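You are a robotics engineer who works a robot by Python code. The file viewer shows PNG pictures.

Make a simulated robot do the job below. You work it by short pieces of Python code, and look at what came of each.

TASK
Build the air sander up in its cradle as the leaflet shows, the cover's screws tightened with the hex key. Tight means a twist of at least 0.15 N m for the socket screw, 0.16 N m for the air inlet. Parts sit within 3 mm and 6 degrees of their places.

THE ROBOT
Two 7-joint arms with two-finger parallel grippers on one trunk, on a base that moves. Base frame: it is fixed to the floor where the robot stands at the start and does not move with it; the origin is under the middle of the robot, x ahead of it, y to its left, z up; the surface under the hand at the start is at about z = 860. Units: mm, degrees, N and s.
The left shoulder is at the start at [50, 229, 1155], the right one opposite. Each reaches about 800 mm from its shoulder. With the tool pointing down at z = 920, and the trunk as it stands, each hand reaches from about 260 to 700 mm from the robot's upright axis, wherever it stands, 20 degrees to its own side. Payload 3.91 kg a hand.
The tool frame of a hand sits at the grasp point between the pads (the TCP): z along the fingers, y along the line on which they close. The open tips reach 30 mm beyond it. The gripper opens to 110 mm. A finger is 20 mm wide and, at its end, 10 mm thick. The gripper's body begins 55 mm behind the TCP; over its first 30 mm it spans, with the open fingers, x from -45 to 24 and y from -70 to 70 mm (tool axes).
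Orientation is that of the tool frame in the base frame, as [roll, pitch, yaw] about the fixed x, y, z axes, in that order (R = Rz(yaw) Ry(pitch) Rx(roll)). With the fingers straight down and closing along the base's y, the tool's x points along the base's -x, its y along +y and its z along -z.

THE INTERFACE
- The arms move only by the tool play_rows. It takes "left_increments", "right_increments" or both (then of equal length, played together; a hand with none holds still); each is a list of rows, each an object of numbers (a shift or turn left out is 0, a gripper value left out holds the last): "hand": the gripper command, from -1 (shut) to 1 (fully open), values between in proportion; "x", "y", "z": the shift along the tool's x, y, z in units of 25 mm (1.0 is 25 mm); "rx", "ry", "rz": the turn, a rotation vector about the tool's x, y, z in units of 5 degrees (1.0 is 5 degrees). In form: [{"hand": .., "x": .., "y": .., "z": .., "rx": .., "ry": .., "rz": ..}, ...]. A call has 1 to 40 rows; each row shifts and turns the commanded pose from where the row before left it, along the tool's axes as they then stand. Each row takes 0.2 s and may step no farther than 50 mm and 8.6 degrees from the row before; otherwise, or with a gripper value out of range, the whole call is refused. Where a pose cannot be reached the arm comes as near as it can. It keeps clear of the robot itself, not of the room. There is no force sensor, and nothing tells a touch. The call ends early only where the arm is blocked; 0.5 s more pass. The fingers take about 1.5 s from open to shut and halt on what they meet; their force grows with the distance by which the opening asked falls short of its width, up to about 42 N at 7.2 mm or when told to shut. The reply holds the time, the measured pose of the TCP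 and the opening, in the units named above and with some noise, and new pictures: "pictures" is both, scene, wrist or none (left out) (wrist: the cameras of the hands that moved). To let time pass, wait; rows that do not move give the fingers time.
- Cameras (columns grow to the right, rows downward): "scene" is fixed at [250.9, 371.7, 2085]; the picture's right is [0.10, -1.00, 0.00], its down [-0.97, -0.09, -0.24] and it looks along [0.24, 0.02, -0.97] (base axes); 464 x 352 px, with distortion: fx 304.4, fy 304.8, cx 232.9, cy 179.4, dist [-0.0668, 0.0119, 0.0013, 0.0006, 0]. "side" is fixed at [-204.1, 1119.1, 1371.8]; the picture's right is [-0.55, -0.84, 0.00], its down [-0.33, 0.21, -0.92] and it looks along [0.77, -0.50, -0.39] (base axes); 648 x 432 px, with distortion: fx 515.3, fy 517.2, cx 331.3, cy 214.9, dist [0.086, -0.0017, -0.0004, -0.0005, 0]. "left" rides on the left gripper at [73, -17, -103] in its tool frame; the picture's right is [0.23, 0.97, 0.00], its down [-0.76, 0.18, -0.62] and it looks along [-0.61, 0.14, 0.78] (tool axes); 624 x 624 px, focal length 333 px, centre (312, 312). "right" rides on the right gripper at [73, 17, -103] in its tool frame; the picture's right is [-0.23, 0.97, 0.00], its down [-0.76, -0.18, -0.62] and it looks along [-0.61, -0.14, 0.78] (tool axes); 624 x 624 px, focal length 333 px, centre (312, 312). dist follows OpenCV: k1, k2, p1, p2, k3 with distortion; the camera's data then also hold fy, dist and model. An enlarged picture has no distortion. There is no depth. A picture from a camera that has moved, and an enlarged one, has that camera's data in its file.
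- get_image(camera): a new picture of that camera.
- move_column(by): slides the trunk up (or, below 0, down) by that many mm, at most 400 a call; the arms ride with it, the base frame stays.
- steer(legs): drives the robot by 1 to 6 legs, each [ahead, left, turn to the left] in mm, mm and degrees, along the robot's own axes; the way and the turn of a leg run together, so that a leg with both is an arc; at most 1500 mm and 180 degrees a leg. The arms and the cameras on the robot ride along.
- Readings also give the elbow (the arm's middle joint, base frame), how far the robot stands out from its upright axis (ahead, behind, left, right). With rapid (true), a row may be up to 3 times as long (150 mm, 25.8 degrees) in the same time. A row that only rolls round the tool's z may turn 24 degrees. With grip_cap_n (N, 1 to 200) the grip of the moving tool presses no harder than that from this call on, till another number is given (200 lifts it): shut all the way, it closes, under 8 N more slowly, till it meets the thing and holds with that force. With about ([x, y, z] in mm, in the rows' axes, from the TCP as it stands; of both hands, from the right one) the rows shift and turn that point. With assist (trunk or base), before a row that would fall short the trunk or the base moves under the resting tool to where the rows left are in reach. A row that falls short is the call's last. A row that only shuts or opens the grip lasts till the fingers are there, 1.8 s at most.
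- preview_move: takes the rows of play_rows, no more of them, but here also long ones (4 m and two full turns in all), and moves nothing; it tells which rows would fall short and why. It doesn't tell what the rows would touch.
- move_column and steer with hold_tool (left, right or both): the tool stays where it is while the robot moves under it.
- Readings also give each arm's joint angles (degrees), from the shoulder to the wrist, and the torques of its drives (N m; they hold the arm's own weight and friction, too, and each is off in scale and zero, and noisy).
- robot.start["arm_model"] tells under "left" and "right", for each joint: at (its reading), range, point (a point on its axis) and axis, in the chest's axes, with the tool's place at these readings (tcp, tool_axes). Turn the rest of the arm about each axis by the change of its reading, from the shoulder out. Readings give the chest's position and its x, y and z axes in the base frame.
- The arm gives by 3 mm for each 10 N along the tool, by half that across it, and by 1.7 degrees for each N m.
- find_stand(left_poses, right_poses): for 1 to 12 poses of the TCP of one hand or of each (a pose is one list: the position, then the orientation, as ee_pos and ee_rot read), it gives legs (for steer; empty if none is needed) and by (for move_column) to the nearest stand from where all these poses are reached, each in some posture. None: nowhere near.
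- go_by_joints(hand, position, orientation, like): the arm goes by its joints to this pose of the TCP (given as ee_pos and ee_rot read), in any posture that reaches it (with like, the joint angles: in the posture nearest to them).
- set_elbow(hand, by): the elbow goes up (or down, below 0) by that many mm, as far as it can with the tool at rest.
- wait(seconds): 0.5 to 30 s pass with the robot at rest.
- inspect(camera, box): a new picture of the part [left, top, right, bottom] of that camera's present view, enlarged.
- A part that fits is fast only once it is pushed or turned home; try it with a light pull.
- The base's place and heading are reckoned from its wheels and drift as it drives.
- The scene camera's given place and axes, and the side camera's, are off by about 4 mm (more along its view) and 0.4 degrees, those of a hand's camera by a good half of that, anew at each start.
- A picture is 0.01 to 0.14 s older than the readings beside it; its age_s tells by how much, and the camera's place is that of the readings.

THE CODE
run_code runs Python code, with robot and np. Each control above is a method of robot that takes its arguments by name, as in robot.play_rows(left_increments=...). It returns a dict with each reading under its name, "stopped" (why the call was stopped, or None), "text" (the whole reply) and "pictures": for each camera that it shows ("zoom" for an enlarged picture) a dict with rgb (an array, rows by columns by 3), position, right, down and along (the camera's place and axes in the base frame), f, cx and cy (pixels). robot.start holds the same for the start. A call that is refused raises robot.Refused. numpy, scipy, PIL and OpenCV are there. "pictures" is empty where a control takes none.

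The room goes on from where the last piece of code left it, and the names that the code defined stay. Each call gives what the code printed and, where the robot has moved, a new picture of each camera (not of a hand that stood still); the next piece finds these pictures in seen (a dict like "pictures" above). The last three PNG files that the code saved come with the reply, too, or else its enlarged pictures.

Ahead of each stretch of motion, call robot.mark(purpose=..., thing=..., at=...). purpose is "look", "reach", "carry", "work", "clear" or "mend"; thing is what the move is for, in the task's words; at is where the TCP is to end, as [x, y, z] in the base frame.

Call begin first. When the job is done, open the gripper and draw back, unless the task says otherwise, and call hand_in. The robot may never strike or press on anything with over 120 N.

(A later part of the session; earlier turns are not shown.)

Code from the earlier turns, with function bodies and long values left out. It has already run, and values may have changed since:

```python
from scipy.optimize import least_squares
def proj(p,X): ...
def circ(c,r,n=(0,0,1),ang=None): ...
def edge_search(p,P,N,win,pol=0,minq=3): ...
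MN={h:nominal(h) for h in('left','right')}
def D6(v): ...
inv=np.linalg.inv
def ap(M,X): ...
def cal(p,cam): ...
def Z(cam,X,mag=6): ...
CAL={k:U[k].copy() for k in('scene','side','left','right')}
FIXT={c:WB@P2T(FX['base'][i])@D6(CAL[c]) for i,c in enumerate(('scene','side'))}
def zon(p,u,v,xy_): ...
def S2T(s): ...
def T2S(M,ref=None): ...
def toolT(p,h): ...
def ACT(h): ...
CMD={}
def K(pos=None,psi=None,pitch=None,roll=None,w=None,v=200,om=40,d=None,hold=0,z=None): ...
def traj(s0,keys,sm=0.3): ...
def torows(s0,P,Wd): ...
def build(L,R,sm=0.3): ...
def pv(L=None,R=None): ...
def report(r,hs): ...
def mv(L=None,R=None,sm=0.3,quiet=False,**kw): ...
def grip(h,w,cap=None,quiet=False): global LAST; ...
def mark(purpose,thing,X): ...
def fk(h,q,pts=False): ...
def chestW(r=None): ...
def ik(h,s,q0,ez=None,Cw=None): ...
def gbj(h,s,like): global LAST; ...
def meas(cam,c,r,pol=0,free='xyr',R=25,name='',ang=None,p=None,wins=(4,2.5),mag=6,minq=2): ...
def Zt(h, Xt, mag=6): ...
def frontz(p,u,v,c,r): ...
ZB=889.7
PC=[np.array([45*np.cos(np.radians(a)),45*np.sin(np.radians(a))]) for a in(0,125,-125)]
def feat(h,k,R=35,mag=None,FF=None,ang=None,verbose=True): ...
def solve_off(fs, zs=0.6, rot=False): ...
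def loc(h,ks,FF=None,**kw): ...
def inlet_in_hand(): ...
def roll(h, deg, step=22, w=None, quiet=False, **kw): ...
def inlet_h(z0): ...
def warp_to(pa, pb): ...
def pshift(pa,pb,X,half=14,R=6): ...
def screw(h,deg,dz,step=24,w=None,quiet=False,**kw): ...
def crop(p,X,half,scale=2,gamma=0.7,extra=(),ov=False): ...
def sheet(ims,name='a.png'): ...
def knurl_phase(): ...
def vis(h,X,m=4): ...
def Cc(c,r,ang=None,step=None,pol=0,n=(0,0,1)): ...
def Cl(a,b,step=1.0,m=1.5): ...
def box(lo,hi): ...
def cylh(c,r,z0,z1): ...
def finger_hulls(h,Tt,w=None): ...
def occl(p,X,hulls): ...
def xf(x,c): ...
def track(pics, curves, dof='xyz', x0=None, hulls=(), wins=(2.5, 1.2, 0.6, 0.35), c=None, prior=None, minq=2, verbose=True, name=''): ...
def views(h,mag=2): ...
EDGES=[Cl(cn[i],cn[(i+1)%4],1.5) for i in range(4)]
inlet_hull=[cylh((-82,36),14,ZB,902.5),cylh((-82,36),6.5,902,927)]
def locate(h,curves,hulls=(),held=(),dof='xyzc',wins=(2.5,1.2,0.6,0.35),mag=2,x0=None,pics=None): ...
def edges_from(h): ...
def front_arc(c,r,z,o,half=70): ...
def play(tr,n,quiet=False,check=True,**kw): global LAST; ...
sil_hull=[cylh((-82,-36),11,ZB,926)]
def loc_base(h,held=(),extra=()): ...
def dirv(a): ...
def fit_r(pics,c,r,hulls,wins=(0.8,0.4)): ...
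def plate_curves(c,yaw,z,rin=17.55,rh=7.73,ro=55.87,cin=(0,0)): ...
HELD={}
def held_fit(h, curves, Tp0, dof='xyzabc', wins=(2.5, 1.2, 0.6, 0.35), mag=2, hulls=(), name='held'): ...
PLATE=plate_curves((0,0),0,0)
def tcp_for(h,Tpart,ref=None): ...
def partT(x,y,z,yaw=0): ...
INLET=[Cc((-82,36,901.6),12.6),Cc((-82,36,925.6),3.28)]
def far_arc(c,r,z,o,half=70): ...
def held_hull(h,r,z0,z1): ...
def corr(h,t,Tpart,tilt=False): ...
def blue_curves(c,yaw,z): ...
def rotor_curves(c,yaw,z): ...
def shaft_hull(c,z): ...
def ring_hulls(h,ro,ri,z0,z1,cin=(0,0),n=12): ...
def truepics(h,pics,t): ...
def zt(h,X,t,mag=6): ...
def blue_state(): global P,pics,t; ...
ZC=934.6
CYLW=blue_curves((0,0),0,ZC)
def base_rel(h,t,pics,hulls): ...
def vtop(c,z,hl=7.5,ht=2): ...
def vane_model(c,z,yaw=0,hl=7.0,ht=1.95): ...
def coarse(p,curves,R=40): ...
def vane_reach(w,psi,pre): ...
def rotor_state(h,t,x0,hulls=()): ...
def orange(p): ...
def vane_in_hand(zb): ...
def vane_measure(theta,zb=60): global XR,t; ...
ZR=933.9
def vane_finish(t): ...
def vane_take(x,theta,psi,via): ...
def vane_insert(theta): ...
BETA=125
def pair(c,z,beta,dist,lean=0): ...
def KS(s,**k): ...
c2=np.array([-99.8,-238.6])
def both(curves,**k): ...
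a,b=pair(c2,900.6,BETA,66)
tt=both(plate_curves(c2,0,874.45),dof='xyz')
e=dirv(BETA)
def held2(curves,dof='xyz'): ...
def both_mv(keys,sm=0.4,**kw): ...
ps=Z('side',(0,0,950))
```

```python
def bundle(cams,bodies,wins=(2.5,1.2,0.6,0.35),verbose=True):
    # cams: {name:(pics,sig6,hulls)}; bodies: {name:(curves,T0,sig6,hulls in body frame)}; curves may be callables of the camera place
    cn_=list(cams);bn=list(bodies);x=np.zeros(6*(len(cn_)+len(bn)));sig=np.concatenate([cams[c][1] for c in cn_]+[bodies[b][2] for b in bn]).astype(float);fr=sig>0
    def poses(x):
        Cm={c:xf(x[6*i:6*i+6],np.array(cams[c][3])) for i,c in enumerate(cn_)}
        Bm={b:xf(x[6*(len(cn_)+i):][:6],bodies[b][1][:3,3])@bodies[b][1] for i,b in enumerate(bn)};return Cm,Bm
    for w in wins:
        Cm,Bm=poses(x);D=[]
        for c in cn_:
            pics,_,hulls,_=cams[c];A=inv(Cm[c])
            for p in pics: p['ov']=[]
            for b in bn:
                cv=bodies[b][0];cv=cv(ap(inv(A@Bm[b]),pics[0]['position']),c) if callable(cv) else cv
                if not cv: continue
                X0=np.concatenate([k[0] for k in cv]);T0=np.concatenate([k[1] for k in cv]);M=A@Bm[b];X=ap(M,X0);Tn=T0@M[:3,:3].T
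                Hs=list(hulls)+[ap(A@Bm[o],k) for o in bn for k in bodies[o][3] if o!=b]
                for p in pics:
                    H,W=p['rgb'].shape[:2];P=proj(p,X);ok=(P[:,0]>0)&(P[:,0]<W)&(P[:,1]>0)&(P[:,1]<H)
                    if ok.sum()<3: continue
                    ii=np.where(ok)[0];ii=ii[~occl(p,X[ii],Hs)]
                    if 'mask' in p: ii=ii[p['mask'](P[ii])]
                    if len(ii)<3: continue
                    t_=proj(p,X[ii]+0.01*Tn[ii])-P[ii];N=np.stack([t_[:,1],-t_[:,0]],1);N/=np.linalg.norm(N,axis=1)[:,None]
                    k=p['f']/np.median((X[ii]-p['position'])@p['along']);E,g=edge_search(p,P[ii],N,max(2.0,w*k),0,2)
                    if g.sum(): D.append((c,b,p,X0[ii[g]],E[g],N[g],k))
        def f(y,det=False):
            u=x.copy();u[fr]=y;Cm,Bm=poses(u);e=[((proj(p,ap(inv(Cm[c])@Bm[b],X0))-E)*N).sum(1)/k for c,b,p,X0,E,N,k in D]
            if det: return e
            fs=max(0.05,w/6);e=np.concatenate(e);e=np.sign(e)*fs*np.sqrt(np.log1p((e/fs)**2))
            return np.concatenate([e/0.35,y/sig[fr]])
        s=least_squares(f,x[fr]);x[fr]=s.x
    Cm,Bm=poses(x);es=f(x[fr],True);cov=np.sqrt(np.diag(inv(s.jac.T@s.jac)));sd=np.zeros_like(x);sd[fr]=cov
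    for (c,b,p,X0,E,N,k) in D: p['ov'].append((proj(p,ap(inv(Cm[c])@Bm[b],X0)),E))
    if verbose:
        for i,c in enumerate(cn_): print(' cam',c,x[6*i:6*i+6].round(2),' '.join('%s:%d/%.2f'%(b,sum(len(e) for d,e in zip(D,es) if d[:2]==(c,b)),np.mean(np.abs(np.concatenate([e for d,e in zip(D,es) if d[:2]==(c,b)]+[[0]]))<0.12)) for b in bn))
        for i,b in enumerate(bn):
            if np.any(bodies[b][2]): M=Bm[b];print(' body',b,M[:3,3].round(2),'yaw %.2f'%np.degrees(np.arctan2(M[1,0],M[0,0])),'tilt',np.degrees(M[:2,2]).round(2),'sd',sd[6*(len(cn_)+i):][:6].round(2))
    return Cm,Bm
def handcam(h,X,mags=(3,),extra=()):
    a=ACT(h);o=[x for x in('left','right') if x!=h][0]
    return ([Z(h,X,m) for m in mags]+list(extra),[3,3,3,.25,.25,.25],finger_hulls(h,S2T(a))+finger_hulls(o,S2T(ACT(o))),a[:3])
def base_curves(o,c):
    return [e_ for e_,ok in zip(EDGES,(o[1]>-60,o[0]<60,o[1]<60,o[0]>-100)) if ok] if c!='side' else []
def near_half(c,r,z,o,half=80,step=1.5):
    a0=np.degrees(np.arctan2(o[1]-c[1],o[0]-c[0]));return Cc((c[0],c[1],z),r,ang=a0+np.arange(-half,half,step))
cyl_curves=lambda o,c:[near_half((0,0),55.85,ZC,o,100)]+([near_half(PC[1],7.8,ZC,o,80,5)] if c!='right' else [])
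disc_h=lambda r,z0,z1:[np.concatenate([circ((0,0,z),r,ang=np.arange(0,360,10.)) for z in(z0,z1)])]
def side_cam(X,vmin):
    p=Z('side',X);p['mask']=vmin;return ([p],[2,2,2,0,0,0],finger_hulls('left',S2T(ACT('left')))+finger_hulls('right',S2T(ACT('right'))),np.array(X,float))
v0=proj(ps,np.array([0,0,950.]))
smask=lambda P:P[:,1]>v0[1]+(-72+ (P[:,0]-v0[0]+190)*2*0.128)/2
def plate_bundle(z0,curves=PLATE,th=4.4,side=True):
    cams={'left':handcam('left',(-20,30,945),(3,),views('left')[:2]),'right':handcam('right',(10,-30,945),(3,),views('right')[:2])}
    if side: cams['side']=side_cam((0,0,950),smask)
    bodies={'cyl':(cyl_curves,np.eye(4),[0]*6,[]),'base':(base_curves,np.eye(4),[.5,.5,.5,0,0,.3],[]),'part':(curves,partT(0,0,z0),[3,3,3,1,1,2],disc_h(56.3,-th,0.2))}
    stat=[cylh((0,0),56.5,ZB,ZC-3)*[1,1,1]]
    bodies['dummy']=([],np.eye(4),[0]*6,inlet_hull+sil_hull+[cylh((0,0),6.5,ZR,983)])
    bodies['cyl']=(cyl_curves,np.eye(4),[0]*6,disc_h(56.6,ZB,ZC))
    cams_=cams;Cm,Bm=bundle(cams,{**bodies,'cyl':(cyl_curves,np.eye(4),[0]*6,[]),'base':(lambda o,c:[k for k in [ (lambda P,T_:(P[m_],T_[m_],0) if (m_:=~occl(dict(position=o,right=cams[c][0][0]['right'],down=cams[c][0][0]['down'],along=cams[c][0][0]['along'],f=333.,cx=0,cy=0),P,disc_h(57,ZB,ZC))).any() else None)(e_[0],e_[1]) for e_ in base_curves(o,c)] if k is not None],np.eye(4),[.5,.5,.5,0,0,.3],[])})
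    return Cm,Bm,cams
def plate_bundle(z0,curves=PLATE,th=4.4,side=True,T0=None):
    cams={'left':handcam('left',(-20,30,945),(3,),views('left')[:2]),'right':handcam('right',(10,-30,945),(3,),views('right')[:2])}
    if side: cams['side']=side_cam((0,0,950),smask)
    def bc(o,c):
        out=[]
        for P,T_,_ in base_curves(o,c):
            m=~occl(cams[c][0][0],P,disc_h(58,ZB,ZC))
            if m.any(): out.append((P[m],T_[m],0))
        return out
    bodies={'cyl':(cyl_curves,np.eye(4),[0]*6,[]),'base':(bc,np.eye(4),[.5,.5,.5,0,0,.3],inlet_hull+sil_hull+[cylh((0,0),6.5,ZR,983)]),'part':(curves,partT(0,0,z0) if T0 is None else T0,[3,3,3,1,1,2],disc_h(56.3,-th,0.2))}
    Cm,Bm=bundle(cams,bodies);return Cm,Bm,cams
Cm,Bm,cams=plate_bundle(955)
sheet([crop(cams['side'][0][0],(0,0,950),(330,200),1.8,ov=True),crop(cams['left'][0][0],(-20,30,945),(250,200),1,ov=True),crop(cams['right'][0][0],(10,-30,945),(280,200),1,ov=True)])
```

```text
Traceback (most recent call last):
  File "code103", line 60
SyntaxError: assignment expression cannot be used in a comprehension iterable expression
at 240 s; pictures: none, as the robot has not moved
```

```python
import inspect as _ins
print(CMD); print(ACT('left'),ACT('right'))
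print(CAL); print(MN); print(FIXT)
```

```text
{'left': array([-31.979,  46.122, 982.064, -55.   ,   0.   ,   0.   ]), 'right': array([  32.657,  -45.694,  982.583, -235.   ,    0.   ,    0.   ])}
[-35.194  51.686 980.223 -55.306   1.369   0.127] [  37.585  -51.621  981.895 -235.059    1.545    0.251]
{'scene': array([-3.851, -0.985,  5.617, -0.398,  0.175, -0.418]), 'side': array([ 3.095,  4.007,  1.785,  0.06 , -0.282, -0.187]), 'left': array([ 0.28 , -0.454,  2.652,  0.01 ,  0.159,  0.216]), 'right': array([ 0.355, -1.619, -1.546,  0.386,  0.065, -0.039])}
{'left': array([[   0.228,   -0.761,   -0.607,   73.033],
       [   0.974,    0.178,    0.142,  -17.063],
       [   0.   ,   -0.623,    0.782, -103.   ],
       [   0.   ,    0.   ,    0.   ,    1.   ]]), 'right': array([[  -0.228,   -0.761,   -0.607,   73.033],
       [   0.974,   -0.178,   -0.142,   17.063],
       [   0.   ,   -0.623,    0.782, -103.   ],
       [   0.   ,    0.   ,    0.   ,    1.   ]])}
{'scene': array([[  -0.126,   -0.964,    0.233, -314.997],
       [  -0.992,    0.122,   -0.034,    5.778],
       [   0.005,   -0.236,   -0.972, 2079.79 ],
       [   0.   ,    0.   ,    0.   ,    1.   ]]), 'side': array([[  -0.719,   -0.272,    0.64 , -593.256],
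       [  -0.695,    0.28 ,   -0.662,  831.316],
       [   0.001,   -0.921,   -0.391, 1367.414],
       [   0.   ,    0.   ,    0.   ,    1.   ]])}
at 240 s; pictures: none, as the robot has not moved
```

```python
import dis
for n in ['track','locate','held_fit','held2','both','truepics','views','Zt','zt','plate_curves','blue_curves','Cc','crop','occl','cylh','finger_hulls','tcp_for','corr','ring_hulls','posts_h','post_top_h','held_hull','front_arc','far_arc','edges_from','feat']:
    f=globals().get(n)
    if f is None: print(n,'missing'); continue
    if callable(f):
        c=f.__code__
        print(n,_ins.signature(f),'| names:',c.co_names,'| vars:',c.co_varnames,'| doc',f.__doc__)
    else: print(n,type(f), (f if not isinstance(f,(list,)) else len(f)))
print(type(Cc((0,0,0),5)), Cc((0,0,0),5))
print(PLATE if not isinstance(PLATE,list) else len(PLATE)); print(CYLW if not isinstance(CYLW,list) else len(CYLW)); print(PC)
```

```text
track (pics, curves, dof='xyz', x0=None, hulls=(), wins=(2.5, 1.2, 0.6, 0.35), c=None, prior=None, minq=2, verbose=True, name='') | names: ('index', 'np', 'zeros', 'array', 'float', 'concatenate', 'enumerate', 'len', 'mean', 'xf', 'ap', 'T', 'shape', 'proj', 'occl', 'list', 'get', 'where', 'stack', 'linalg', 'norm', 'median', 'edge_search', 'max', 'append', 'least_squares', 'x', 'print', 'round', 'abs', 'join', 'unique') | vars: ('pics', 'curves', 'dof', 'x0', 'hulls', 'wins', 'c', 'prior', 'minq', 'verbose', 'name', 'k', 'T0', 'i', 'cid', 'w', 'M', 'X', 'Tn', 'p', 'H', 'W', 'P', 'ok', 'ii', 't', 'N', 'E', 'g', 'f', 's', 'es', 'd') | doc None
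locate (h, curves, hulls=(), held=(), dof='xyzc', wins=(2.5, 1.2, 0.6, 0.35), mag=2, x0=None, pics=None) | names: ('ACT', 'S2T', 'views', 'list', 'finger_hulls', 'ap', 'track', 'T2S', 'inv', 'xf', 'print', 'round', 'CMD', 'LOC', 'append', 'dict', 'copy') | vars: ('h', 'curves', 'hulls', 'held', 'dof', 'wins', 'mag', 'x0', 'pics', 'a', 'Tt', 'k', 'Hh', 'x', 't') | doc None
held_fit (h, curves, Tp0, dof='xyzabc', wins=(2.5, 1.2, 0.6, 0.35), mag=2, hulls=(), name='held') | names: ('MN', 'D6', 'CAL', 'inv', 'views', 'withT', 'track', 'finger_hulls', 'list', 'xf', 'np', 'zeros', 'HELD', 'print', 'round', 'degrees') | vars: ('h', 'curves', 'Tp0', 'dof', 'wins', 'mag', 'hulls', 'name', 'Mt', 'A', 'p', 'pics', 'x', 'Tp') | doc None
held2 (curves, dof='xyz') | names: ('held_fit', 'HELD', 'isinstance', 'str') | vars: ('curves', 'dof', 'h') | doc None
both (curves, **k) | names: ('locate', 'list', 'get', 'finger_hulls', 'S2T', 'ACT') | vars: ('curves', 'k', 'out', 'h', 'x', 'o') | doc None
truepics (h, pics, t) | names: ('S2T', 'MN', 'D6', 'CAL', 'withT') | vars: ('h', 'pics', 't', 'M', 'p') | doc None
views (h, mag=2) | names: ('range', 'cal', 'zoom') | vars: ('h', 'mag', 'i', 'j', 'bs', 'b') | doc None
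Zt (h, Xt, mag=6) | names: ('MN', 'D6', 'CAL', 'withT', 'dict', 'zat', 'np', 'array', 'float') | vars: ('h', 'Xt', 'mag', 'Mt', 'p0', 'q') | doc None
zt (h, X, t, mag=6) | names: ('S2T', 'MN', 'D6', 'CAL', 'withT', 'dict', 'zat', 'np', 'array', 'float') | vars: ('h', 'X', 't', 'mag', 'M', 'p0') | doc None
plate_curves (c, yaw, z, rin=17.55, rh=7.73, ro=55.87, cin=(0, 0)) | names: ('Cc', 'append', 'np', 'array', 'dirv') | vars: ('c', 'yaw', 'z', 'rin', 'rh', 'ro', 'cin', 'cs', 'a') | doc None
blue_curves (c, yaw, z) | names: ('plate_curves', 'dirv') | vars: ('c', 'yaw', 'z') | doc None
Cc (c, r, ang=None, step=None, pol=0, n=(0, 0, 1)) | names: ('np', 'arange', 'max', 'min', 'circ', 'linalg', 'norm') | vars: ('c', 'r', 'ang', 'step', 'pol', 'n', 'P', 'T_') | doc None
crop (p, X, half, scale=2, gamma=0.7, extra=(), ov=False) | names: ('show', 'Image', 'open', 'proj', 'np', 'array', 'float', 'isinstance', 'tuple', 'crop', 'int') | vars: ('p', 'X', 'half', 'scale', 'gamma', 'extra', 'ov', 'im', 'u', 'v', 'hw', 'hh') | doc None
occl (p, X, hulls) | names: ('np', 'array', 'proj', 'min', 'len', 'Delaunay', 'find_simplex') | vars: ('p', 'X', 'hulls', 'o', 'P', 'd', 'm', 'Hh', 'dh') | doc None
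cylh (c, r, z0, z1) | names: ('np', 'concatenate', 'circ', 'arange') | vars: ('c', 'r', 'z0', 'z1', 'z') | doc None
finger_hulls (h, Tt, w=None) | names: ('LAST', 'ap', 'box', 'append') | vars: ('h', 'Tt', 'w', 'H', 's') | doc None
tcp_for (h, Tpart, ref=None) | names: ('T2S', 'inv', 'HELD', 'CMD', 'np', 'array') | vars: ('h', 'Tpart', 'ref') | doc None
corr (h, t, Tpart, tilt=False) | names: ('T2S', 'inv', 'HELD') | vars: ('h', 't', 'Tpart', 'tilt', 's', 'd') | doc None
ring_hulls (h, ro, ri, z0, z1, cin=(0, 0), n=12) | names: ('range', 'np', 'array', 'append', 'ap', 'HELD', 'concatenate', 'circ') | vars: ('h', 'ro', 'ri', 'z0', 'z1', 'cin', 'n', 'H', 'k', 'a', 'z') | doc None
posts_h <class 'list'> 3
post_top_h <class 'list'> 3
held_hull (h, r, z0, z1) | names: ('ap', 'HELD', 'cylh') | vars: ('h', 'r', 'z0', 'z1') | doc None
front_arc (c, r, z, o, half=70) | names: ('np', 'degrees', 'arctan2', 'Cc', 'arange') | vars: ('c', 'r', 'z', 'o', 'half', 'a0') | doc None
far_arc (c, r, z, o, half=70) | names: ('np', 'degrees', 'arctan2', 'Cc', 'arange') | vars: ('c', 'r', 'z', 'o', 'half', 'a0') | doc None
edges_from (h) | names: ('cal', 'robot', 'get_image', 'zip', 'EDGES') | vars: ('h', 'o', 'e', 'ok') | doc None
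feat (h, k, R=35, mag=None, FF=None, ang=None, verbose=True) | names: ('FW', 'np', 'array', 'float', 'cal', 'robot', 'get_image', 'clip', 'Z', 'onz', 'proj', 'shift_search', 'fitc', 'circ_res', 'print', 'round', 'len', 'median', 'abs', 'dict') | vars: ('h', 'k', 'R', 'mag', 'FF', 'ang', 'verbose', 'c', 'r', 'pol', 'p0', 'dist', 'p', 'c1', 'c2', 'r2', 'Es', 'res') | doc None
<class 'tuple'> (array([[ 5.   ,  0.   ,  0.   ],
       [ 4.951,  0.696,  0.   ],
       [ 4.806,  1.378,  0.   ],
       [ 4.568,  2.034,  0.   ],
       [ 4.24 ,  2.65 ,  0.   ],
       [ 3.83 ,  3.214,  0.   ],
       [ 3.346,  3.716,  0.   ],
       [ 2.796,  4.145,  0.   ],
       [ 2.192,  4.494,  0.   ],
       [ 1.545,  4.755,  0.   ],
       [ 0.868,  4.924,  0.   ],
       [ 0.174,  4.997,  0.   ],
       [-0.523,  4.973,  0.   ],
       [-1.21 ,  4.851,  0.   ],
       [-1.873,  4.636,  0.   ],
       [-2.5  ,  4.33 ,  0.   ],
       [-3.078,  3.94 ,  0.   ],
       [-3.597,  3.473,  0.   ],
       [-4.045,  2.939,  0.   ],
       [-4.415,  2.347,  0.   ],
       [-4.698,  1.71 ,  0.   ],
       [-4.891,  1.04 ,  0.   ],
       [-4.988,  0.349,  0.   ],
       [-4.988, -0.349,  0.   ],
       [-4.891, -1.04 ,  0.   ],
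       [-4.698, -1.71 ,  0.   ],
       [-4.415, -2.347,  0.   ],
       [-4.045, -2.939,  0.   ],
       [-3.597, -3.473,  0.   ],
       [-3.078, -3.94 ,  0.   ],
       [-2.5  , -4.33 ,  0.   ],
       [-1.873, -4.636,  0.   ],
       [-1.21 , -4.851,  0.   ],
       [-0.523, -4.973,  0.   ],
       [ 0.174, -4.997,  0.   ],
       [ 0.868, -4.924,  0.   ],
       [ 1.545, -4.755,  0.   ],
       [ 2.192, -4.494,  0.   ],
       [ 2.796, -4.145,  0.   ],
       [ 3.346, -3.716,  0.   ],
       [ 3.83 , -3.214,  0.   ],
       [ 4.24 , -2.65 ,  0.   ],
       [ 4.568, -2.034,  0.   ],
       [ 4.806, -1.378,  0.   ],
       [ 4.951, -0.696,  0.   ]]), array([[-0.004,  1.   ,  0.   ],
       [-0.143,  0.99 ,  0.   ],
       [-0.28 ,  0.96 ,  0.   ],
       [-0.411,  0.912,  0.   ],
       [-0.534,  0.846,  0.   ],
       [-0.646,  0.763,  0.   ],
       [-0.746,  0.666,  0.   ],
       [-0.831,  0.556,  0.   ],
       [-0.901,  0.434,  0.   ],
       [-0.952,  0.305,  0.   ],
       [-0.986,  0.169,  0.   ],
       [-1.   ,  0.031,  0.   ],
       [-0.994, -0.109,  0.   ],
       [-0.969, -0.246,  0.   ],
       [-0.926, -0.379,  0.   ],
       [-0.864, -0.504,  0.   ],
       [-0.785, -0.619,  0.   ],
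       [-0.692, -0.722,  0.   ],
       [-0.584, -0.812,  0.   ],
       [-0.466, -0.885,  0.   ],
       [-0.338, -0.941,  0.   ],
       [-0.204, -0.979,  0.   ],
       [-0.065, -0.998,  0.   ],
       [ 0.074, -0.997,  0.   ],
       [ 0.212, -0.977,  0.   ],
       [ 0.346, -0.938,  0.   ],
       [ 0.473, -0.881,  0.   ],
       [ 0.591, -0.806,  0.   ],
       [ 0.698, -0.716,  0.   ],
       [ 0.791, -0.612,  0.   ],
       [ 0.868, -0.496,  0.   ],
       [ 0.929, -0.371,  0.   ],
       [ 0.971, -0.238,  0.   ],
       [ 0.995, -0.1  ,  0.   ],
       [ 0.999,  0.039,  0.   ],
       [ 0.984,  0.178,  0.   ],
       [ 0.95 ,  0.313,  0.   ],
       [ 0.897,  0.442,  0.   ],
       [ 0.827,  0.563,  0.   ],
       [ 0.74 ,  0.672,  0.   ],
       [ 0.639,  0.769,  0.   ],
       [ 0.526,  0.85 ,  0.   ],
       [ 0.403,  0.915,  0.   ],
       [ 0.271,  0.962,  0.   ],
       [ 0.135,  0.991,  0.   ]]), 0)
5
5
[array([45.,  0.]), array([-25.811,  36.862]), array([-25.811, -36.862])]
at 240 s; pictures: none, as the robot has not moved
```

```python
pl=cal(robot.get_image(camera='left')['pictures']['left'],'left') if False else None
import traceback
r=robot.get_image(camera='left'); print(r.keys() if isinstance(r,dict) else type(r))
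pL=r['pictures']['left']; pR=robot.get_image(camera='right')['pictures']['right']
from PIL import Image
ps=Z('side',np.array([0,0,945.]),6)
print(ps.keys(), ps['rgb'].shape)
im=np.concatenate([pL['rgb'],pR['rgb']],1)
Image.fromarray(im).save('a.png')
Image.fromarray(ps['rgb']).resize((1296,864)).save('b.png')
print(HELD)
dis.dis(track) if False else None
```

```text
dict_keys(['stopped', 'text', 'taken', 'pictures'])
dict_keys(['position', 'right', 'down', 'along', 'f', 'cx', 'cy', 'age_s', 'rgb', 'cam']) (436, 648, 3)
{'left': array([[ -0.574,   0.819,   0.   , -62.697],
       [  0.819,   0.574,   0.   ,  -0.02 ],
       [  0.   ,   0.   ,  -1.   ,  24.189],
       [  0.   ,   0.   ,   0.   ,   1.   ]]), 'right': array([[  0.574,  -0.819,   0.   , -61.729],
       [ -0.819,  -0.574,   0.   ,  -0.197],
       [  0.   ,   0.   ,  -1.   ,  24.223],
       [  0.   ,   0.   ,   0.   ,   1.   ]])}
at 240 s; pictures: a.png, b.png
```

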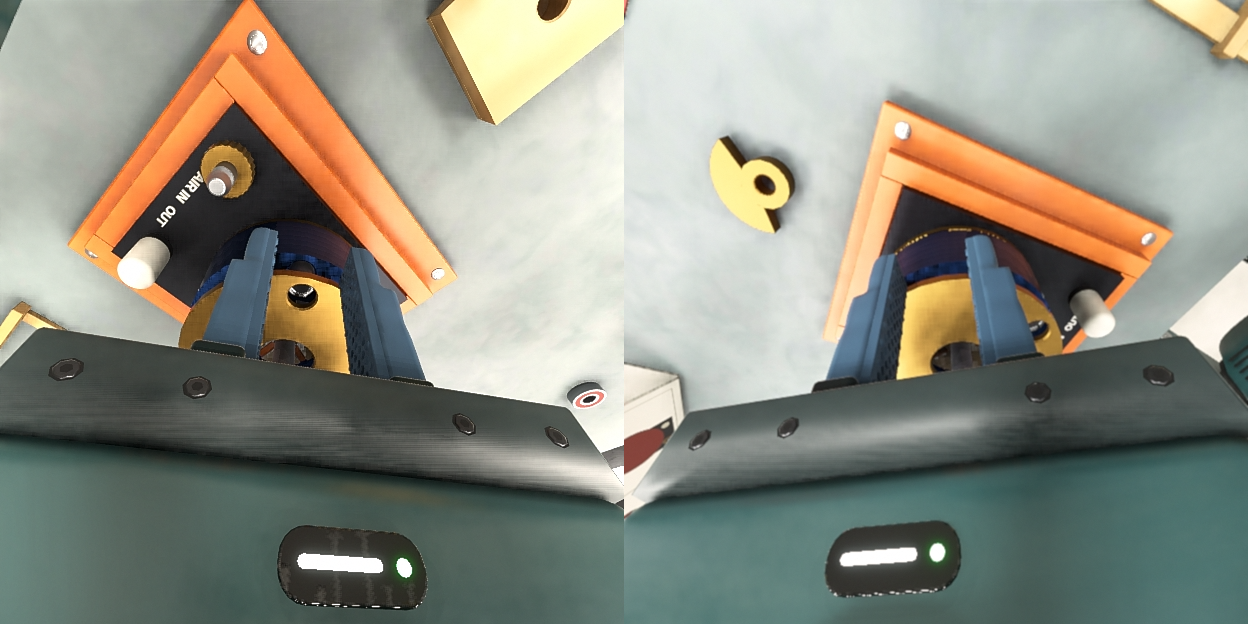

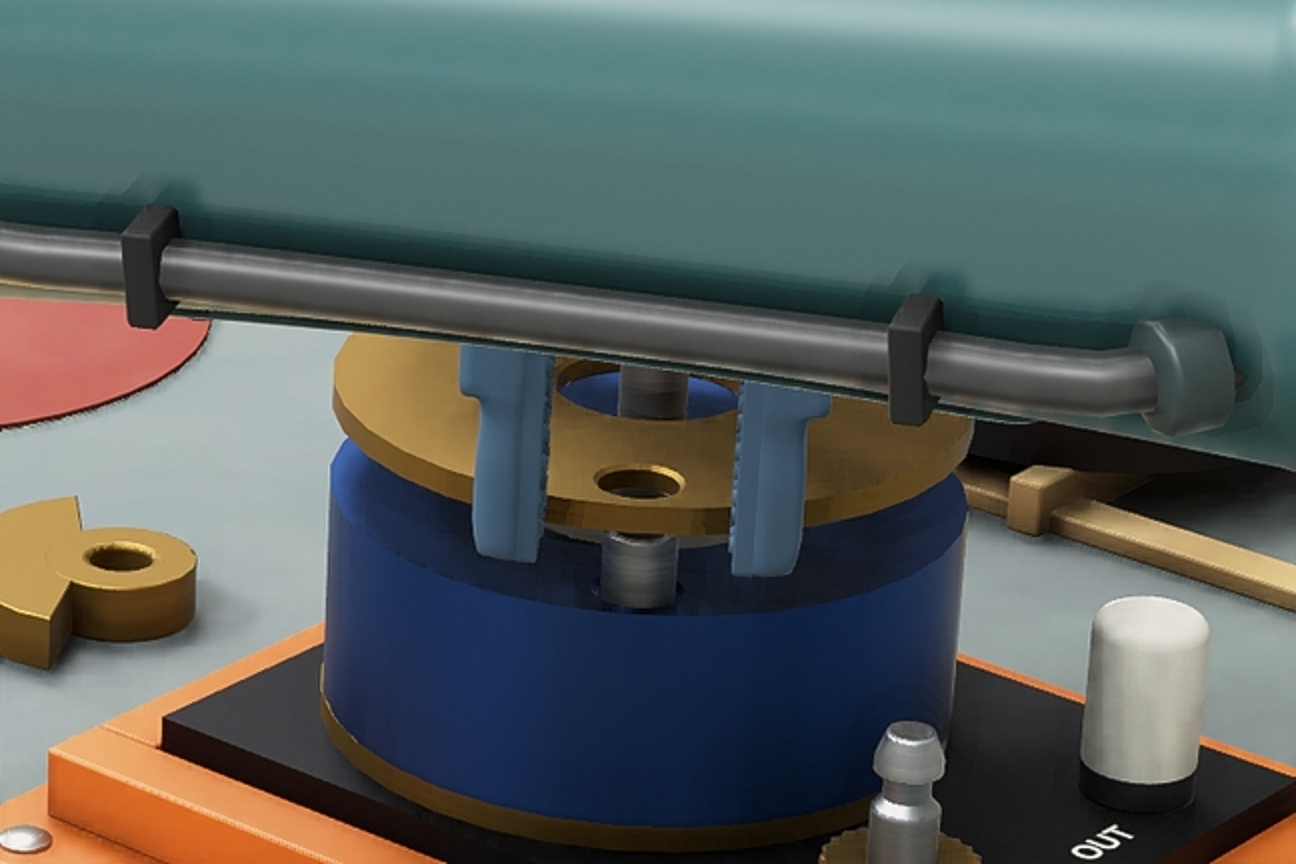

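```python
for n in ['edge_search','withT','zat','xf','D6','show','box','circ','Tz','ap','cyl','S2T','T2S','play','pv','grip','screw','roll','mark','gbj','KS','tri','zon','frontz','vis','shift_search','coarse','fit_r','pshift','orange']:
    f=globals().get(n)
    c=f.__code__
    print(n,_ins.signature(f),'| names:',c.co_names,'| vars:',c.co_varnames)
dis.dis(edge_search)
print(len(EDGES),[ (type(e),len(e)) for e in EDGES]); print(len(INLET))
for cv in CYLW: print(cv[0].mean(0), np.linalg.norm(cv[0][0]-cv[0].mean(0)), cv[2])
for cv in PLATE: print(cv[0].mean(0), np.linalg.norm(cv[0][0]-cv[0].mean(0)), cv[2])
for cv in EDGES: print(cv[0][0],cv[0][-1])
```

```text
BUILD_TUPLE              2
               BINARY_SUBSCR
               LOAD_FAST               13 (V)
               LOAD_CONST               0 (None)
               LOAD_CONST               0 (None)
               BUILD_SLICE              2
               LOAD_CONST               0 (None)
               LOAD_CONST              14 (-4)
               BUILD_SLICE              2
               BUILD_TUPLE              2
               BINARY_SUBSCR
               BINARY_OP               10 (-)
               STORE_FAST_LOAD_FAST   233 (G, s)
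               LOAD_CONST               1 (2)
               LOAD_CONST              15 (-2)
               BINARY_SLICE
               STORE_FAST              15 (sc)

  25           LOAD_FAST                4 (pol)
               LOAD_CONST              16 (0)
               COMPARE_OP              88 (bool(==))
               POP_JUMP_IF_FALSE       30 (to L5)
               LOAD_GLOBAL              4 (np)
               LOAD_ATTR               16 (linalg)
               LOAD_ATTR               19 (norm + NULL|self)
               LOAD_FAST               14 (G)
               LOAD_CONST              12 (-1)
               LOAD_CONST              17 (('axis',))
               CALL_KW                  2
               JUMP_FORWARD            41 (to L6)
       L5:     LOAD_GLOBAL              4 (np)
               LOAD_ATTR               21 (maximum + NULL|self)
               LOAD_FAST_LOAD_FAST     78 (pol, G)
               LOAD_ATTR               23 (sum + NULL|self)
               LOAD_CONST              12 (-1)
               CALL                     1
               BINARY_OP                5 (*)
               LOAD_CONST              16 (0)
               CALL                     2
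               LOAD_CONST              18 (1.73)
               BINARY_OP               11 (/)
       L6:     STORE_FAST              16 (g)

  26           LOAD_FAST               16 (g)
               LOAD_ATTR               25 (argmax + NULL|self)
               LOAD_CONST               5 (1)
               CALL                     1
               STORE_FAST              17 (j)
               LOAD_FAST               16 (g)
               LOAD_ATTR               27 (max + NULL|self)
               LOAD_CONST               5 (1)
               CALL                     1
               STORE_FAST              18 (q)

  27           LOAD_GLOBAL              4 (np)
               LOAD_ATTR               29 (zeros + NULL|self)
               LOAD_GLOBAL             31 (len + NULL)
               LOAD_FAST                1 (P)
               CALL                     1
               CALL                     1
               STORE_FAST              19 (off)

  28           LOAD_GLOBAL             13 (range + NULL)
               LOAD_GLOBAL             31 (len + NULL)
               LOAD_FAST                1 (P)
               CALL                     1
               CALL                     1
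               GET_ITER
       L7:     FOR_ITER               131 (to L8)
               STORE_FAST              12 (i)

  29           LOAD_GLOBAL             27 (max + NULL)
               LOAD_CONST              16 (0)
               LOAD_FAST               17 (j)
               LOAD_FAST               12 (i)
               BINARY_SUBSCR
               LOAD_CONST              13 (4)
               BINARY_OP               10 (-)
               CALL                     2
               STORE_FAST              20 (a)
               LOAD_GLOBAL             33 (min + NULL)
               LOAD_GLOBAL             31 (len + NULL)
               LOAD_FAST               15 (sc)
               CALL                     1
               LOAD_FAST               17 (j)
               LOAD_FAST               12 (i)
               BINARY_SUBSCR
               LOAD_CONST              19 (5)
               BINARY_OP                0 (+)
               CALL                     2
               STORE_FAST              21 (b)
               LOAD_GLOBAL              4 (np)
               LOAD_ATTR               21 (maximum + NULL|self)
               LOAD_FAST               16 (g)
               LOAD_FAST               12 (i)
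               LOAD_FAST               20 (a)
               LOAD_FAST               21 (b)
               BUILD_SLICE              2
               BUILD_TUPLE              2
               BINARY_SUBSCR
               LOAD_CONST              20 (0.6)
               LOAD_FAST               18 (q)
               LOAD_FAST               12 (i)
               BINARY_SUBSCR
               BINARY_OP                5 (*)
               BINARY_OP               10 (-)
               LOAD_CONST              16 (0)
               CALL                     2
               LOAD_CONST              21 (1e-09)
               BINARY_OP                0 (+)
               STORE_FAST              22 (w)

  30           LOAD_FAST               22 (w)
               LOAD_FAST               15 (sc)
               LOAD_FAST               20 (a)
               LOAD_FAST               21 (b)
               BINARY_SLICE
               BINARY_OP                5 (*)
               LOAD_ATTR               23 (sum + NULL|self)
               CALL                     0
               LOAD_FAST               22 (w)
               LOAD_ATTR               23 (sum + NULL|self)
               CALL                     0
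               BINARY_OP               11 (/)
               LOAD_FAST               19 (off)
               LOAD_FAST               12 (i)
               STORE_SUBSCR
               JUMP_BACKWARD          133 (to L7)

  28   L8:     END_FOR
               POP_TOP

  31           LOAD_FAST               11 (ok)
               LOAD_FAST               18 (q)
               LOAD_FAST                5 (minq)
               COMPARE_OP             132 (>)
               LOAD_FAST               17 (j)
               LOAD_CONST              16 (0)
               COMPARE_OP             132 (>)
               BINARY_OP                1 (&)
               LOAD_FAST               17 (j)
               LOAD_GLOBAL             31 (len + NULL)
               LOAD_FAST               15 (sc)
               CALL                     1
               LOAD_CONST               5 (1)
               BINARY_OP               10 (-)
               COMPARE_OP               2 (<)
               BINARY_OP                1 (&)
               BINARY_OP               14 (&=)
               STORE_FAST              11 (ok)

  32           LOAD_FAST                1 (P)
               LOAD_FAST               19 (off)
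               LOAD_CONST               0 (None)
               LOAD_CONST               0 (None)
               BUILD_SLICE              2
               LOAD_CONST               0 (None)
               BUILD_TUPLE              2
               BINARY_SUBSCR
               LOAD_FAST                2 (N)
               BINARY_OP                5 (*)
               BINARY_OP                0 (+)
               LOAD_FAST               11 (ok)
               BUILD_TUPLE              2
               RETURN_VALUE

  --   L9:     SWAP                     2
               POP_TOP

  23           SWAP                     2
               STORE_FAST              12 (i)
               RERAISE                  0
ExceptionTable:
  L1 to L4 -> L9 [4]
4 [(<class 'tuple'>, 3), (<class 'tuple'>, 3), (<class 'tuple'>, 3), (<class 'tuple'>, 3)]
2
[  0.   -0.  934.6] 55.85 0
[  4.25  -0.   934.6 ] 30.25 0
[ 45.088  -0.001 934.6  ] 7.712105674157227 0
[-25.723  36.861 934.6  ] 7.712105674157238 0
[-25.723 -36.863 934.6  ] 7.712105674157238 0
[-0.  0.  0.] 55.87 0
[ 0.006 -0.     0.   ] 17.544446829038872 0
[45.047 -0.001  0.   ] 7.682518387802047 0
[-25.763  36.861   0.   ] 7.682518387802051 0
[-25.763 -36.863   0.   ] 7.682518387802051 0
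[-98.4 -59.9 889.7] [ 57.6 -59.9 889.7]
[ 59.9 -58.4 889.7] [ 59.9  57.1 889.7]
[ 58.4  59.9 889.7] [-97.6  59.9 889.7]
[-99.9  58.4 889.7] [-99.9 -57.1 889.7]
at 240 s; pictures: none, as the robot has not moved
```

```python
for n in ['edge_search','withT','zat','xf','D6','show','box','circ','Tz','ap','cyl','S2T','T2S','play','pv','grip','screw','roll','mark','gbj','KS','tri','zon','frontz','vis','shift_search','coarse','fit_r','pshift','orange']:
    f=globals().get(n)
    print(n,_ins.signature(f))
v=views('left',2); print(len(v),[q['rgb'].shape for q in v],[round(q['f']) for q in v], v[0].keys())
print(xf(np.array([1,2,3,0,0,10.]),np.array([10,0,0.])))
print(D6(np.array([1,2,3,0,0,10.])))
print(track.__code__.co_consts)
```

```text
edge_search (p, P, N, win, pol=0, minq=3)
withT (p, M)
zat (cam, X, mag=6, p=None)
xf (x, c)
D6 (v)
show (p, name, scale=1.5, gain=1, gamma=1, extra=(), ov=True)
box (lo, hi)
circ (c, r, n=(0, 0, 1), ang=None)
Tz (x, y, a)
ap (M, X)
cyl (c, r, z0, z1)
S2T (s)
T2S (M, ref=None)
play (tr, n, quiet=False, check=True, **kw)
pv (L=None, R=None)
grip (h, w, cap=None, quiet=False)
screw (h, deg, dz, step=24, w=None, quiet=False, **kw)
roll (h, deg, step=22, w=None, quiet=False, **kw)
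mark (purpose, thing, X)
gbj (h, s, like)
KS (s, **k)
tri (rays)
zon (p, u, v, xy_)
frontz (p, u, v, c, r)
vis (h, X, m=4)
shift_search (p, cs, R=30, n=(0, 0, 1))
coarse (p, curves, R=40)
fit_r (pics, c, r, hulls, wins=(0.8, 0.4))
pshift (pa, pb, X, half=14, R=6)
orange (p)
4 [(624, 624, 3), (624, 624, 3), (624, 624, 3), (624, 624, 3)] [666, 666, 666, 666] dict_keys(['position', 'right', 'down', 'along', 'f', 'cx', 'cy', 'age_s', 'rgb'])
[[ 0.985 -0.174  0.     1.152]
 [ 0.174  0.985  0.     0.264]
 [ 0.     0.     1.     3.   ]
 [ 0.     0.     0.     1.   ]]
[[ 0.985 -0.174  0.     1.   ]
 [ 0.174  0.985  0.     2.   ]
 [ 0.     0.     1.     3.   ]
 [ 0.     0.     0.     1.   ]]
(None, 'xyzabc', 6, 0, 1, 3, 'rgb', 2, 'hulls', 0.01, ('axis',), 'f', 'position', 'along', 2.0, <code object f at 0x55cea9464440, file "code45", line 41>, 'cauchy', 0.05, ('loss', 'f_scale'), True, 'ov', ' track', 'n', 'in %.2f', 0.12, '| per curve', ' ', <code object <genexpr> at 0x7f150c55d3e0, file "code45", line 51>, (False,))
at 240 s; pictures: 1035_zoom.png, 1036_zoom.png, 1037_zoom.png
```

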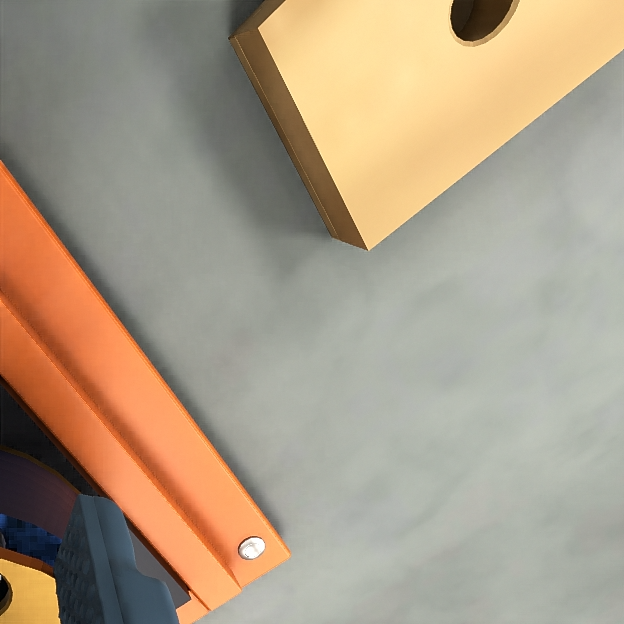

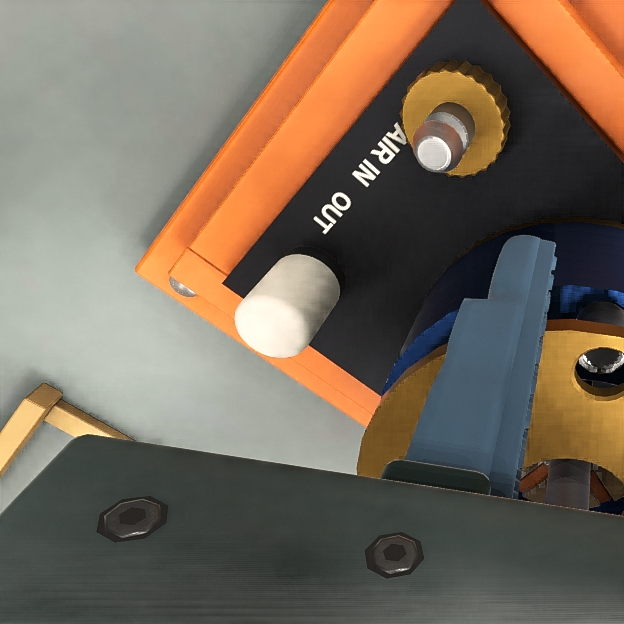

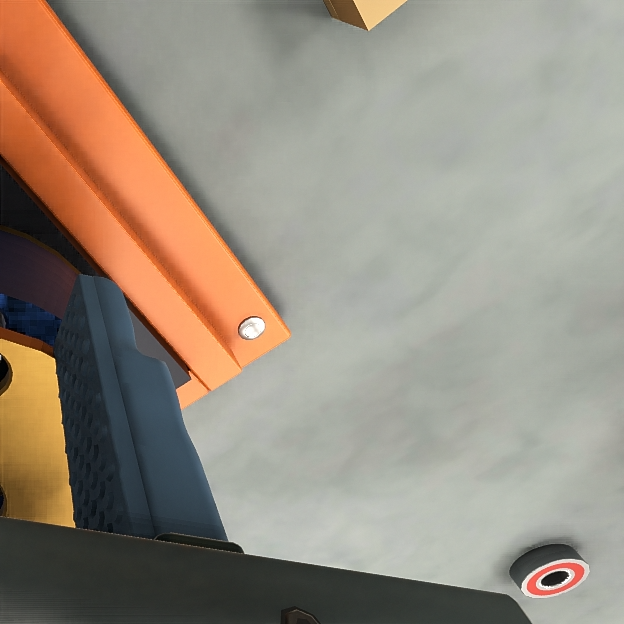

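```python
from scipy.optimize import least_squares
def bundle(cams, x0, cobj, dof='xyzabc', wins=(1.5,0.8,0.5,0.35), minq=2, verbose=True, sobj=(3,3,3,2,2,3)):
    # cams: list of dict(pics, static, moving, hs (hulls for static), hm (hulls for moving), sig(6), c)
    n=len(cams); x=np.zeros(6*n+6); x[-6:]=x0
    free=np.array([True]*(6*n)+[k in dof for k in 'xyzabc'])
    sig=np.concatenate([np.array(c['sig'],float) for c in cams]+[np.array(sobj,float)])
    xp=x.copy()
    def Ms(x,i):
        Mc=xf(x[6*i:6*i+6],cams[i]['c']); return Mc, Mc@xf(x[-6:],cobj)
    for w in wins:
        obs=[]
        for i,cm in enumerate(cams):
            Mc,Mo=Ms(x,i)
            for p in cm['pics']:
                p['ov']=[]
                H,W=p['rgb'].shape[:2]
                for kind,M,curves,hl in ((0,Mc,cm['static'],cm['hs']),(1,Mo,cm['moving'],cm['hm'])):
                    for ci,(X0,T0,pol) in enumerate(curves):
                        X=ap(M,X0); P=proj(p,X)
                        ok=(P[:,0]>4)&(P[:,0]<W-4)&(P[:,1]>4)&(P[:,1]<H-4)
                        if hl: ok&=~occl(p,X,hl)
                        if cm.get('mask') is not None: ok&=cm['mask'](p,P)
                        if ok.sum()<3: continue
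                        X0k=X0[ok]; X=X[ok]; P=P[ok]
                        t=proj(p,X+0.01*(T0[ok]@M[:3,:3].T))-P; t/=np.linalg.norm(t,axis=1)[:,None]
                        N=np.stack([t[:,1],-t[:,0]],1)
                        s=p['f']/np.median((X-p['position'])@p['along'])
                        E,g=edge_search(p,P,N,max(2.0,w*s),pol,minq)
                        if g.sum()<2: continue
                        obs.append((i,kind,ci,p,X0k[g],E[g],N[g],s))
        def res(xx):
            y=x.copy(); y[free]=xx; out=[]
            MM=[Ms(y,i) for i in range(n)]
            for i,kind,ci,p,X0k,E,N,s in obs:
                out.append(((proj(p,ap(MM[i][kind],X0k))-E)*N).sum(1)/s)
            return np.concatenate(out+[0.15*((y-xp)/sig)[free]])
        sol=least_squares(res,x[free],loss='cauchy',f_scale=0.08); x[free]=sol.x
    info={}
    for i,kind,ci,p,X0k,E,N,s in obs:
        Pp=proj(p,ap(Ms(x,i)[kind],X0k)); d=((Pp-E)*N).sum(1)/s
        info.setdefault((i,kind,ci),[]).extend(d)
        p['ov'].append((Pp,E))
    if verbose:
        for i in range(n): print('cam',i,x[6*i:6*i+6].round(2),' '.join('%s%d:%d(%.2f/%.2f)'%('SM'[k[1]],k[2],len(v),np.median(v),np.median(np.abs(v))) for k,v in info.items() if k[0]==i))
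        J=sol.jac; C=np.linalg.inv(J.T@J)*0.15**2
        print('obj',x[-6:].round(2),'sd',np.sqrt(np.diag(C))[-len(dof):].round(2))
    return x,obs
def ovim(p,scale=1.5,gamma=0.6):
    from PIL import ImageDraw
    a=(255*(p['rgb']/255.)**gamma).astype(np.uint8); im=Image.fromarray(a).resize((int(a.shape[1]*scale),int(a.shape[0]*scale)),Image.BICUBIC); d=ImageDraw.Draw(im)
    for Pp,E in p.get('ov',[]):
        for (u,v) in (Pp+0.5)*scale: d.rectangle([u-1,v-1,u,v],fill=(255,0,0))
        for (u,v) in (E+0.5)*scale: d.point([u,v],fill=(0,255,0))
    return im
pl6=[Z('left',np.array([-28,40,945.]),4)]; pr6=[Z('right',np.array([28,-40,945.]),4),Z('right',np.array([-25,-40,945.]),4)]
sheet([ovim(p,1.0) for p in pl6+pr6])
print(proj(pl6[0],np.array([[0,0,950.],[10,0,950]])))
```

```text
[[240.128 624.581]
 [289.976 661.262]]
at 240 s; pictures: a.png
```

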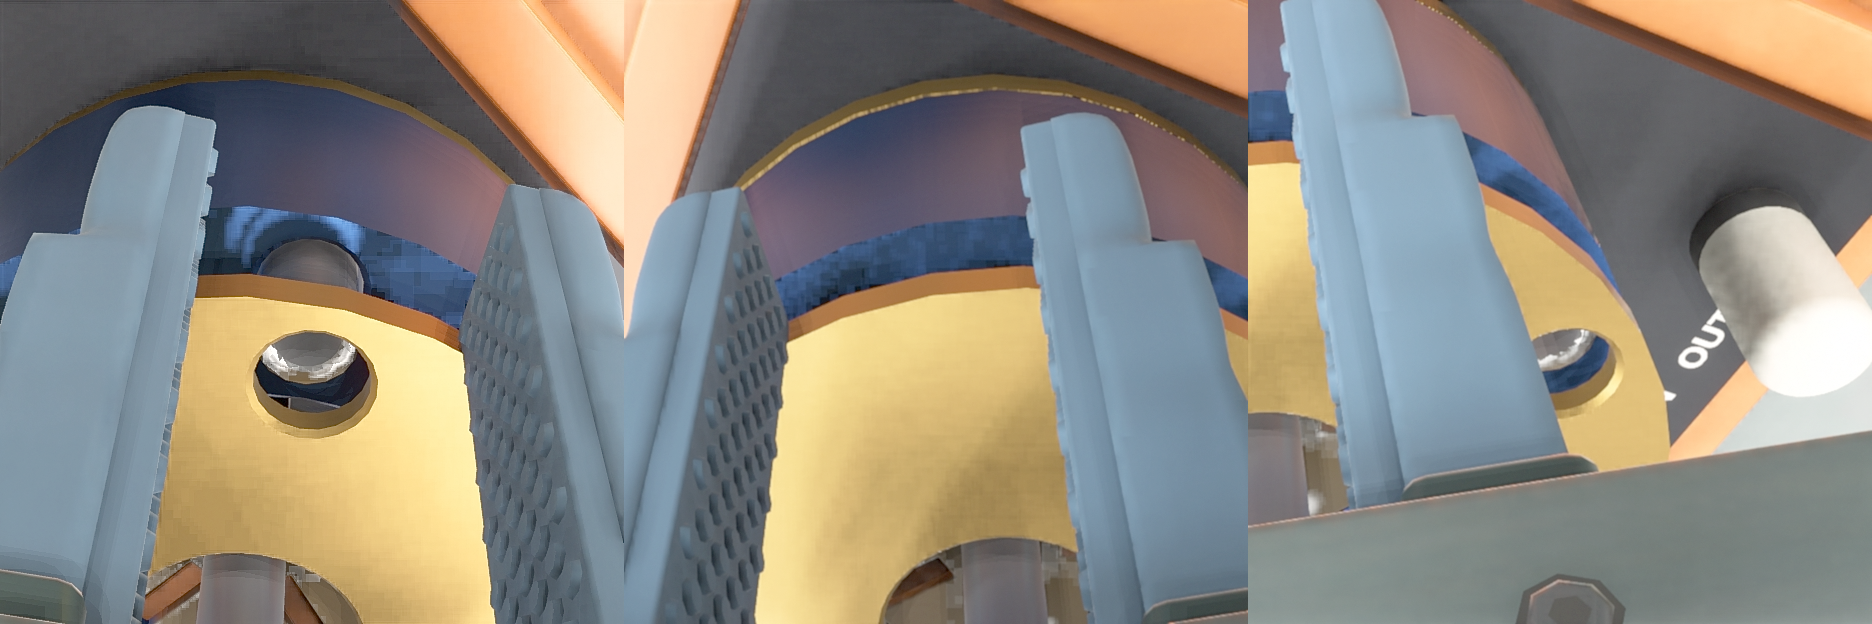

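```python
def arc_to(c,r,o,half,far=False,step=1.5):
    a0=np.degrees(np.arctan2(o[1]-c[1],o[0]-c[0]))+(180 if far else 0)
    return Cc(c,r,ang=np.arange(a0-half,a0+half,step))
def fh(h): 
    return list(finger_hulls(h,S2T(ACT(h))))
def plate_cams(zt_,th=4.1,ro=55.87):
    cams=[]
    for h in ('left','right'):
        s=1 if h=='left' else -1
        c0=np.array([*(s*48*dirv(125)[:2]),945.])
        pics=[Z(h,c0,4)]
        sd=dirv(35)[:2]
        pics+= [Z(h,np.array([*(s*25*dirv(125)[:2]+k*45*sd),945.]),4) for k in (-1,1)]
        pics+= [Z(h,np.array([*(s*80*dirv(125)[:2]+k*35*sd),890.]),3) for k in (-1,1)]
        o=pics[0]['position']
        st=[arc_to((0,0,ZC),55.85,o,58),arc_to((0,0,ZB),55.87,o,50)]+list(edges_from(h))
        mo=[arc_to((0,0,zt_),ro,o,100),arc_to((0,0,zt_-th),ro,o,50),Cc((0,0,zt_),17.55)]+[Cc((*pc,zt_),7.73) for pc in PC]
        hf=fh(h)
        cams.append(dict(pics=pics,static=st,moving=mo,hs=hf+[cylh((0,0),56.5,zt_-th,zt_),cylh((0,0),54,ZB+1,ZC-1),inlet_hull,sil_hull],hm=hf+[cylh((0,0),7,930,983)],sig=(3,3,3,0.6,0.6,0.6),c=np.array([0,0,935.])))
    p=Z('side',np.array([0,0,935.]),6); o=p['position']
    st=[arc_to((0,0,ZC),55.85,o,80),arc_to((0,0,ZB),55.87,o,75),arc_to((0,0,ZB+4.1),55.87,o,75)]
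    for k in (-1,1):
        a=np.degrees(np.arctan2(o[1],o[0]))+k*86.8; q=55.85*dirv(a)[:2]
        st.append(Cl(np.array([*q,900.]),np.array([*q,ZC])))
        a=np.degrees(np.arctan2(o[1]-PC[1][1],o[0]-PC[1][0]))+k*89.6; q=PC[1]+6.4*dirv(a)[:2]
        st.append(Cl(np.array([*q,ZC]),np.array([*q,945.]),step=0.5,m=1))
    mo=[arc_to((0,0,zt_),ro,o,100),arc_to((0,0,zt_-th),ro,o,85),arc_to((0,0,zt_),17.55,o,70),Cc((*PC[1],zt_),7.73)]
    hf=fh('left')
    cams.append(dict(pics=[p],static=st,moving=mo,hs=hf+[inlet_hull,sil_hull],hm=hf,sig=(3,3,3,0.3,0.3,0.3),c=np.array([0,0,935.])))
    return cams
print(type(inlet_hull),np.shape(inlet_hull))
cams=plate_cams(955.5)
x,obs=bundle(cams,np.zeros(6),np.array([0,0,955.5]),wins=(2,1.2,0.7,0.45,0.35))
sheet([ovim(p,1.0) for p in cams[0]['pics'][:3]],'a.png');sheet([ovim(p,1.0) for p in cams[1]['pics'][:3]],'b.png'); ovim(cams[2]['pics'][0],2).save('c.png')
```

```text
<class 'list'> (2, 36, 3)
cam 0 [ 0.35 -0.2  -0.16  0.85  0.63  0.38] S0:23(-0.05/0.16) S1:156(-0.02/0.08) M0:58(-0.03/0.06) M1:19(0.22/0.22) M2:41(-0.04/0.07) M4:142(-0.05/0.06) S2:15(-0.06/0.07) S4:41(0.09/0.11)
cam 1 [ 1.62 -1.16  6.78  2.49  1.62  7.47] S0:87(0.01/0.06) S1:135(-0.00/0.08) M1:57(-0.02/0.07) M2:14(0.03/0.06) S3:3(-0.20/0.20) M0:4(0.10/0.16) M5:19(0.01/0.10)
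cam 2 [ 0.4  -0.56 -0.7   0.04  0.19 -0.1 ] S0:99(0.02/0.04) S1:83(-0.04/0.09) S2:8(-0.27/0.27) S3:31(0.00/0.01) S4:17(-0.01/0.03) S5:31(0.03/0.04) S6:17(-0.01/0.04) M0:100(-0.00/0.05) M1:24(0.27/0.27) M2:79(0.00/0.03) M3:66(-0.02/0.03)
obj [-0.73  1.1  -0.26  0.   -0.1  -1.04] sd [0.06 0.06 0.05 0.08 0.08 0.09]
at 240 s; pictures: a.png, b.png, c.png
```

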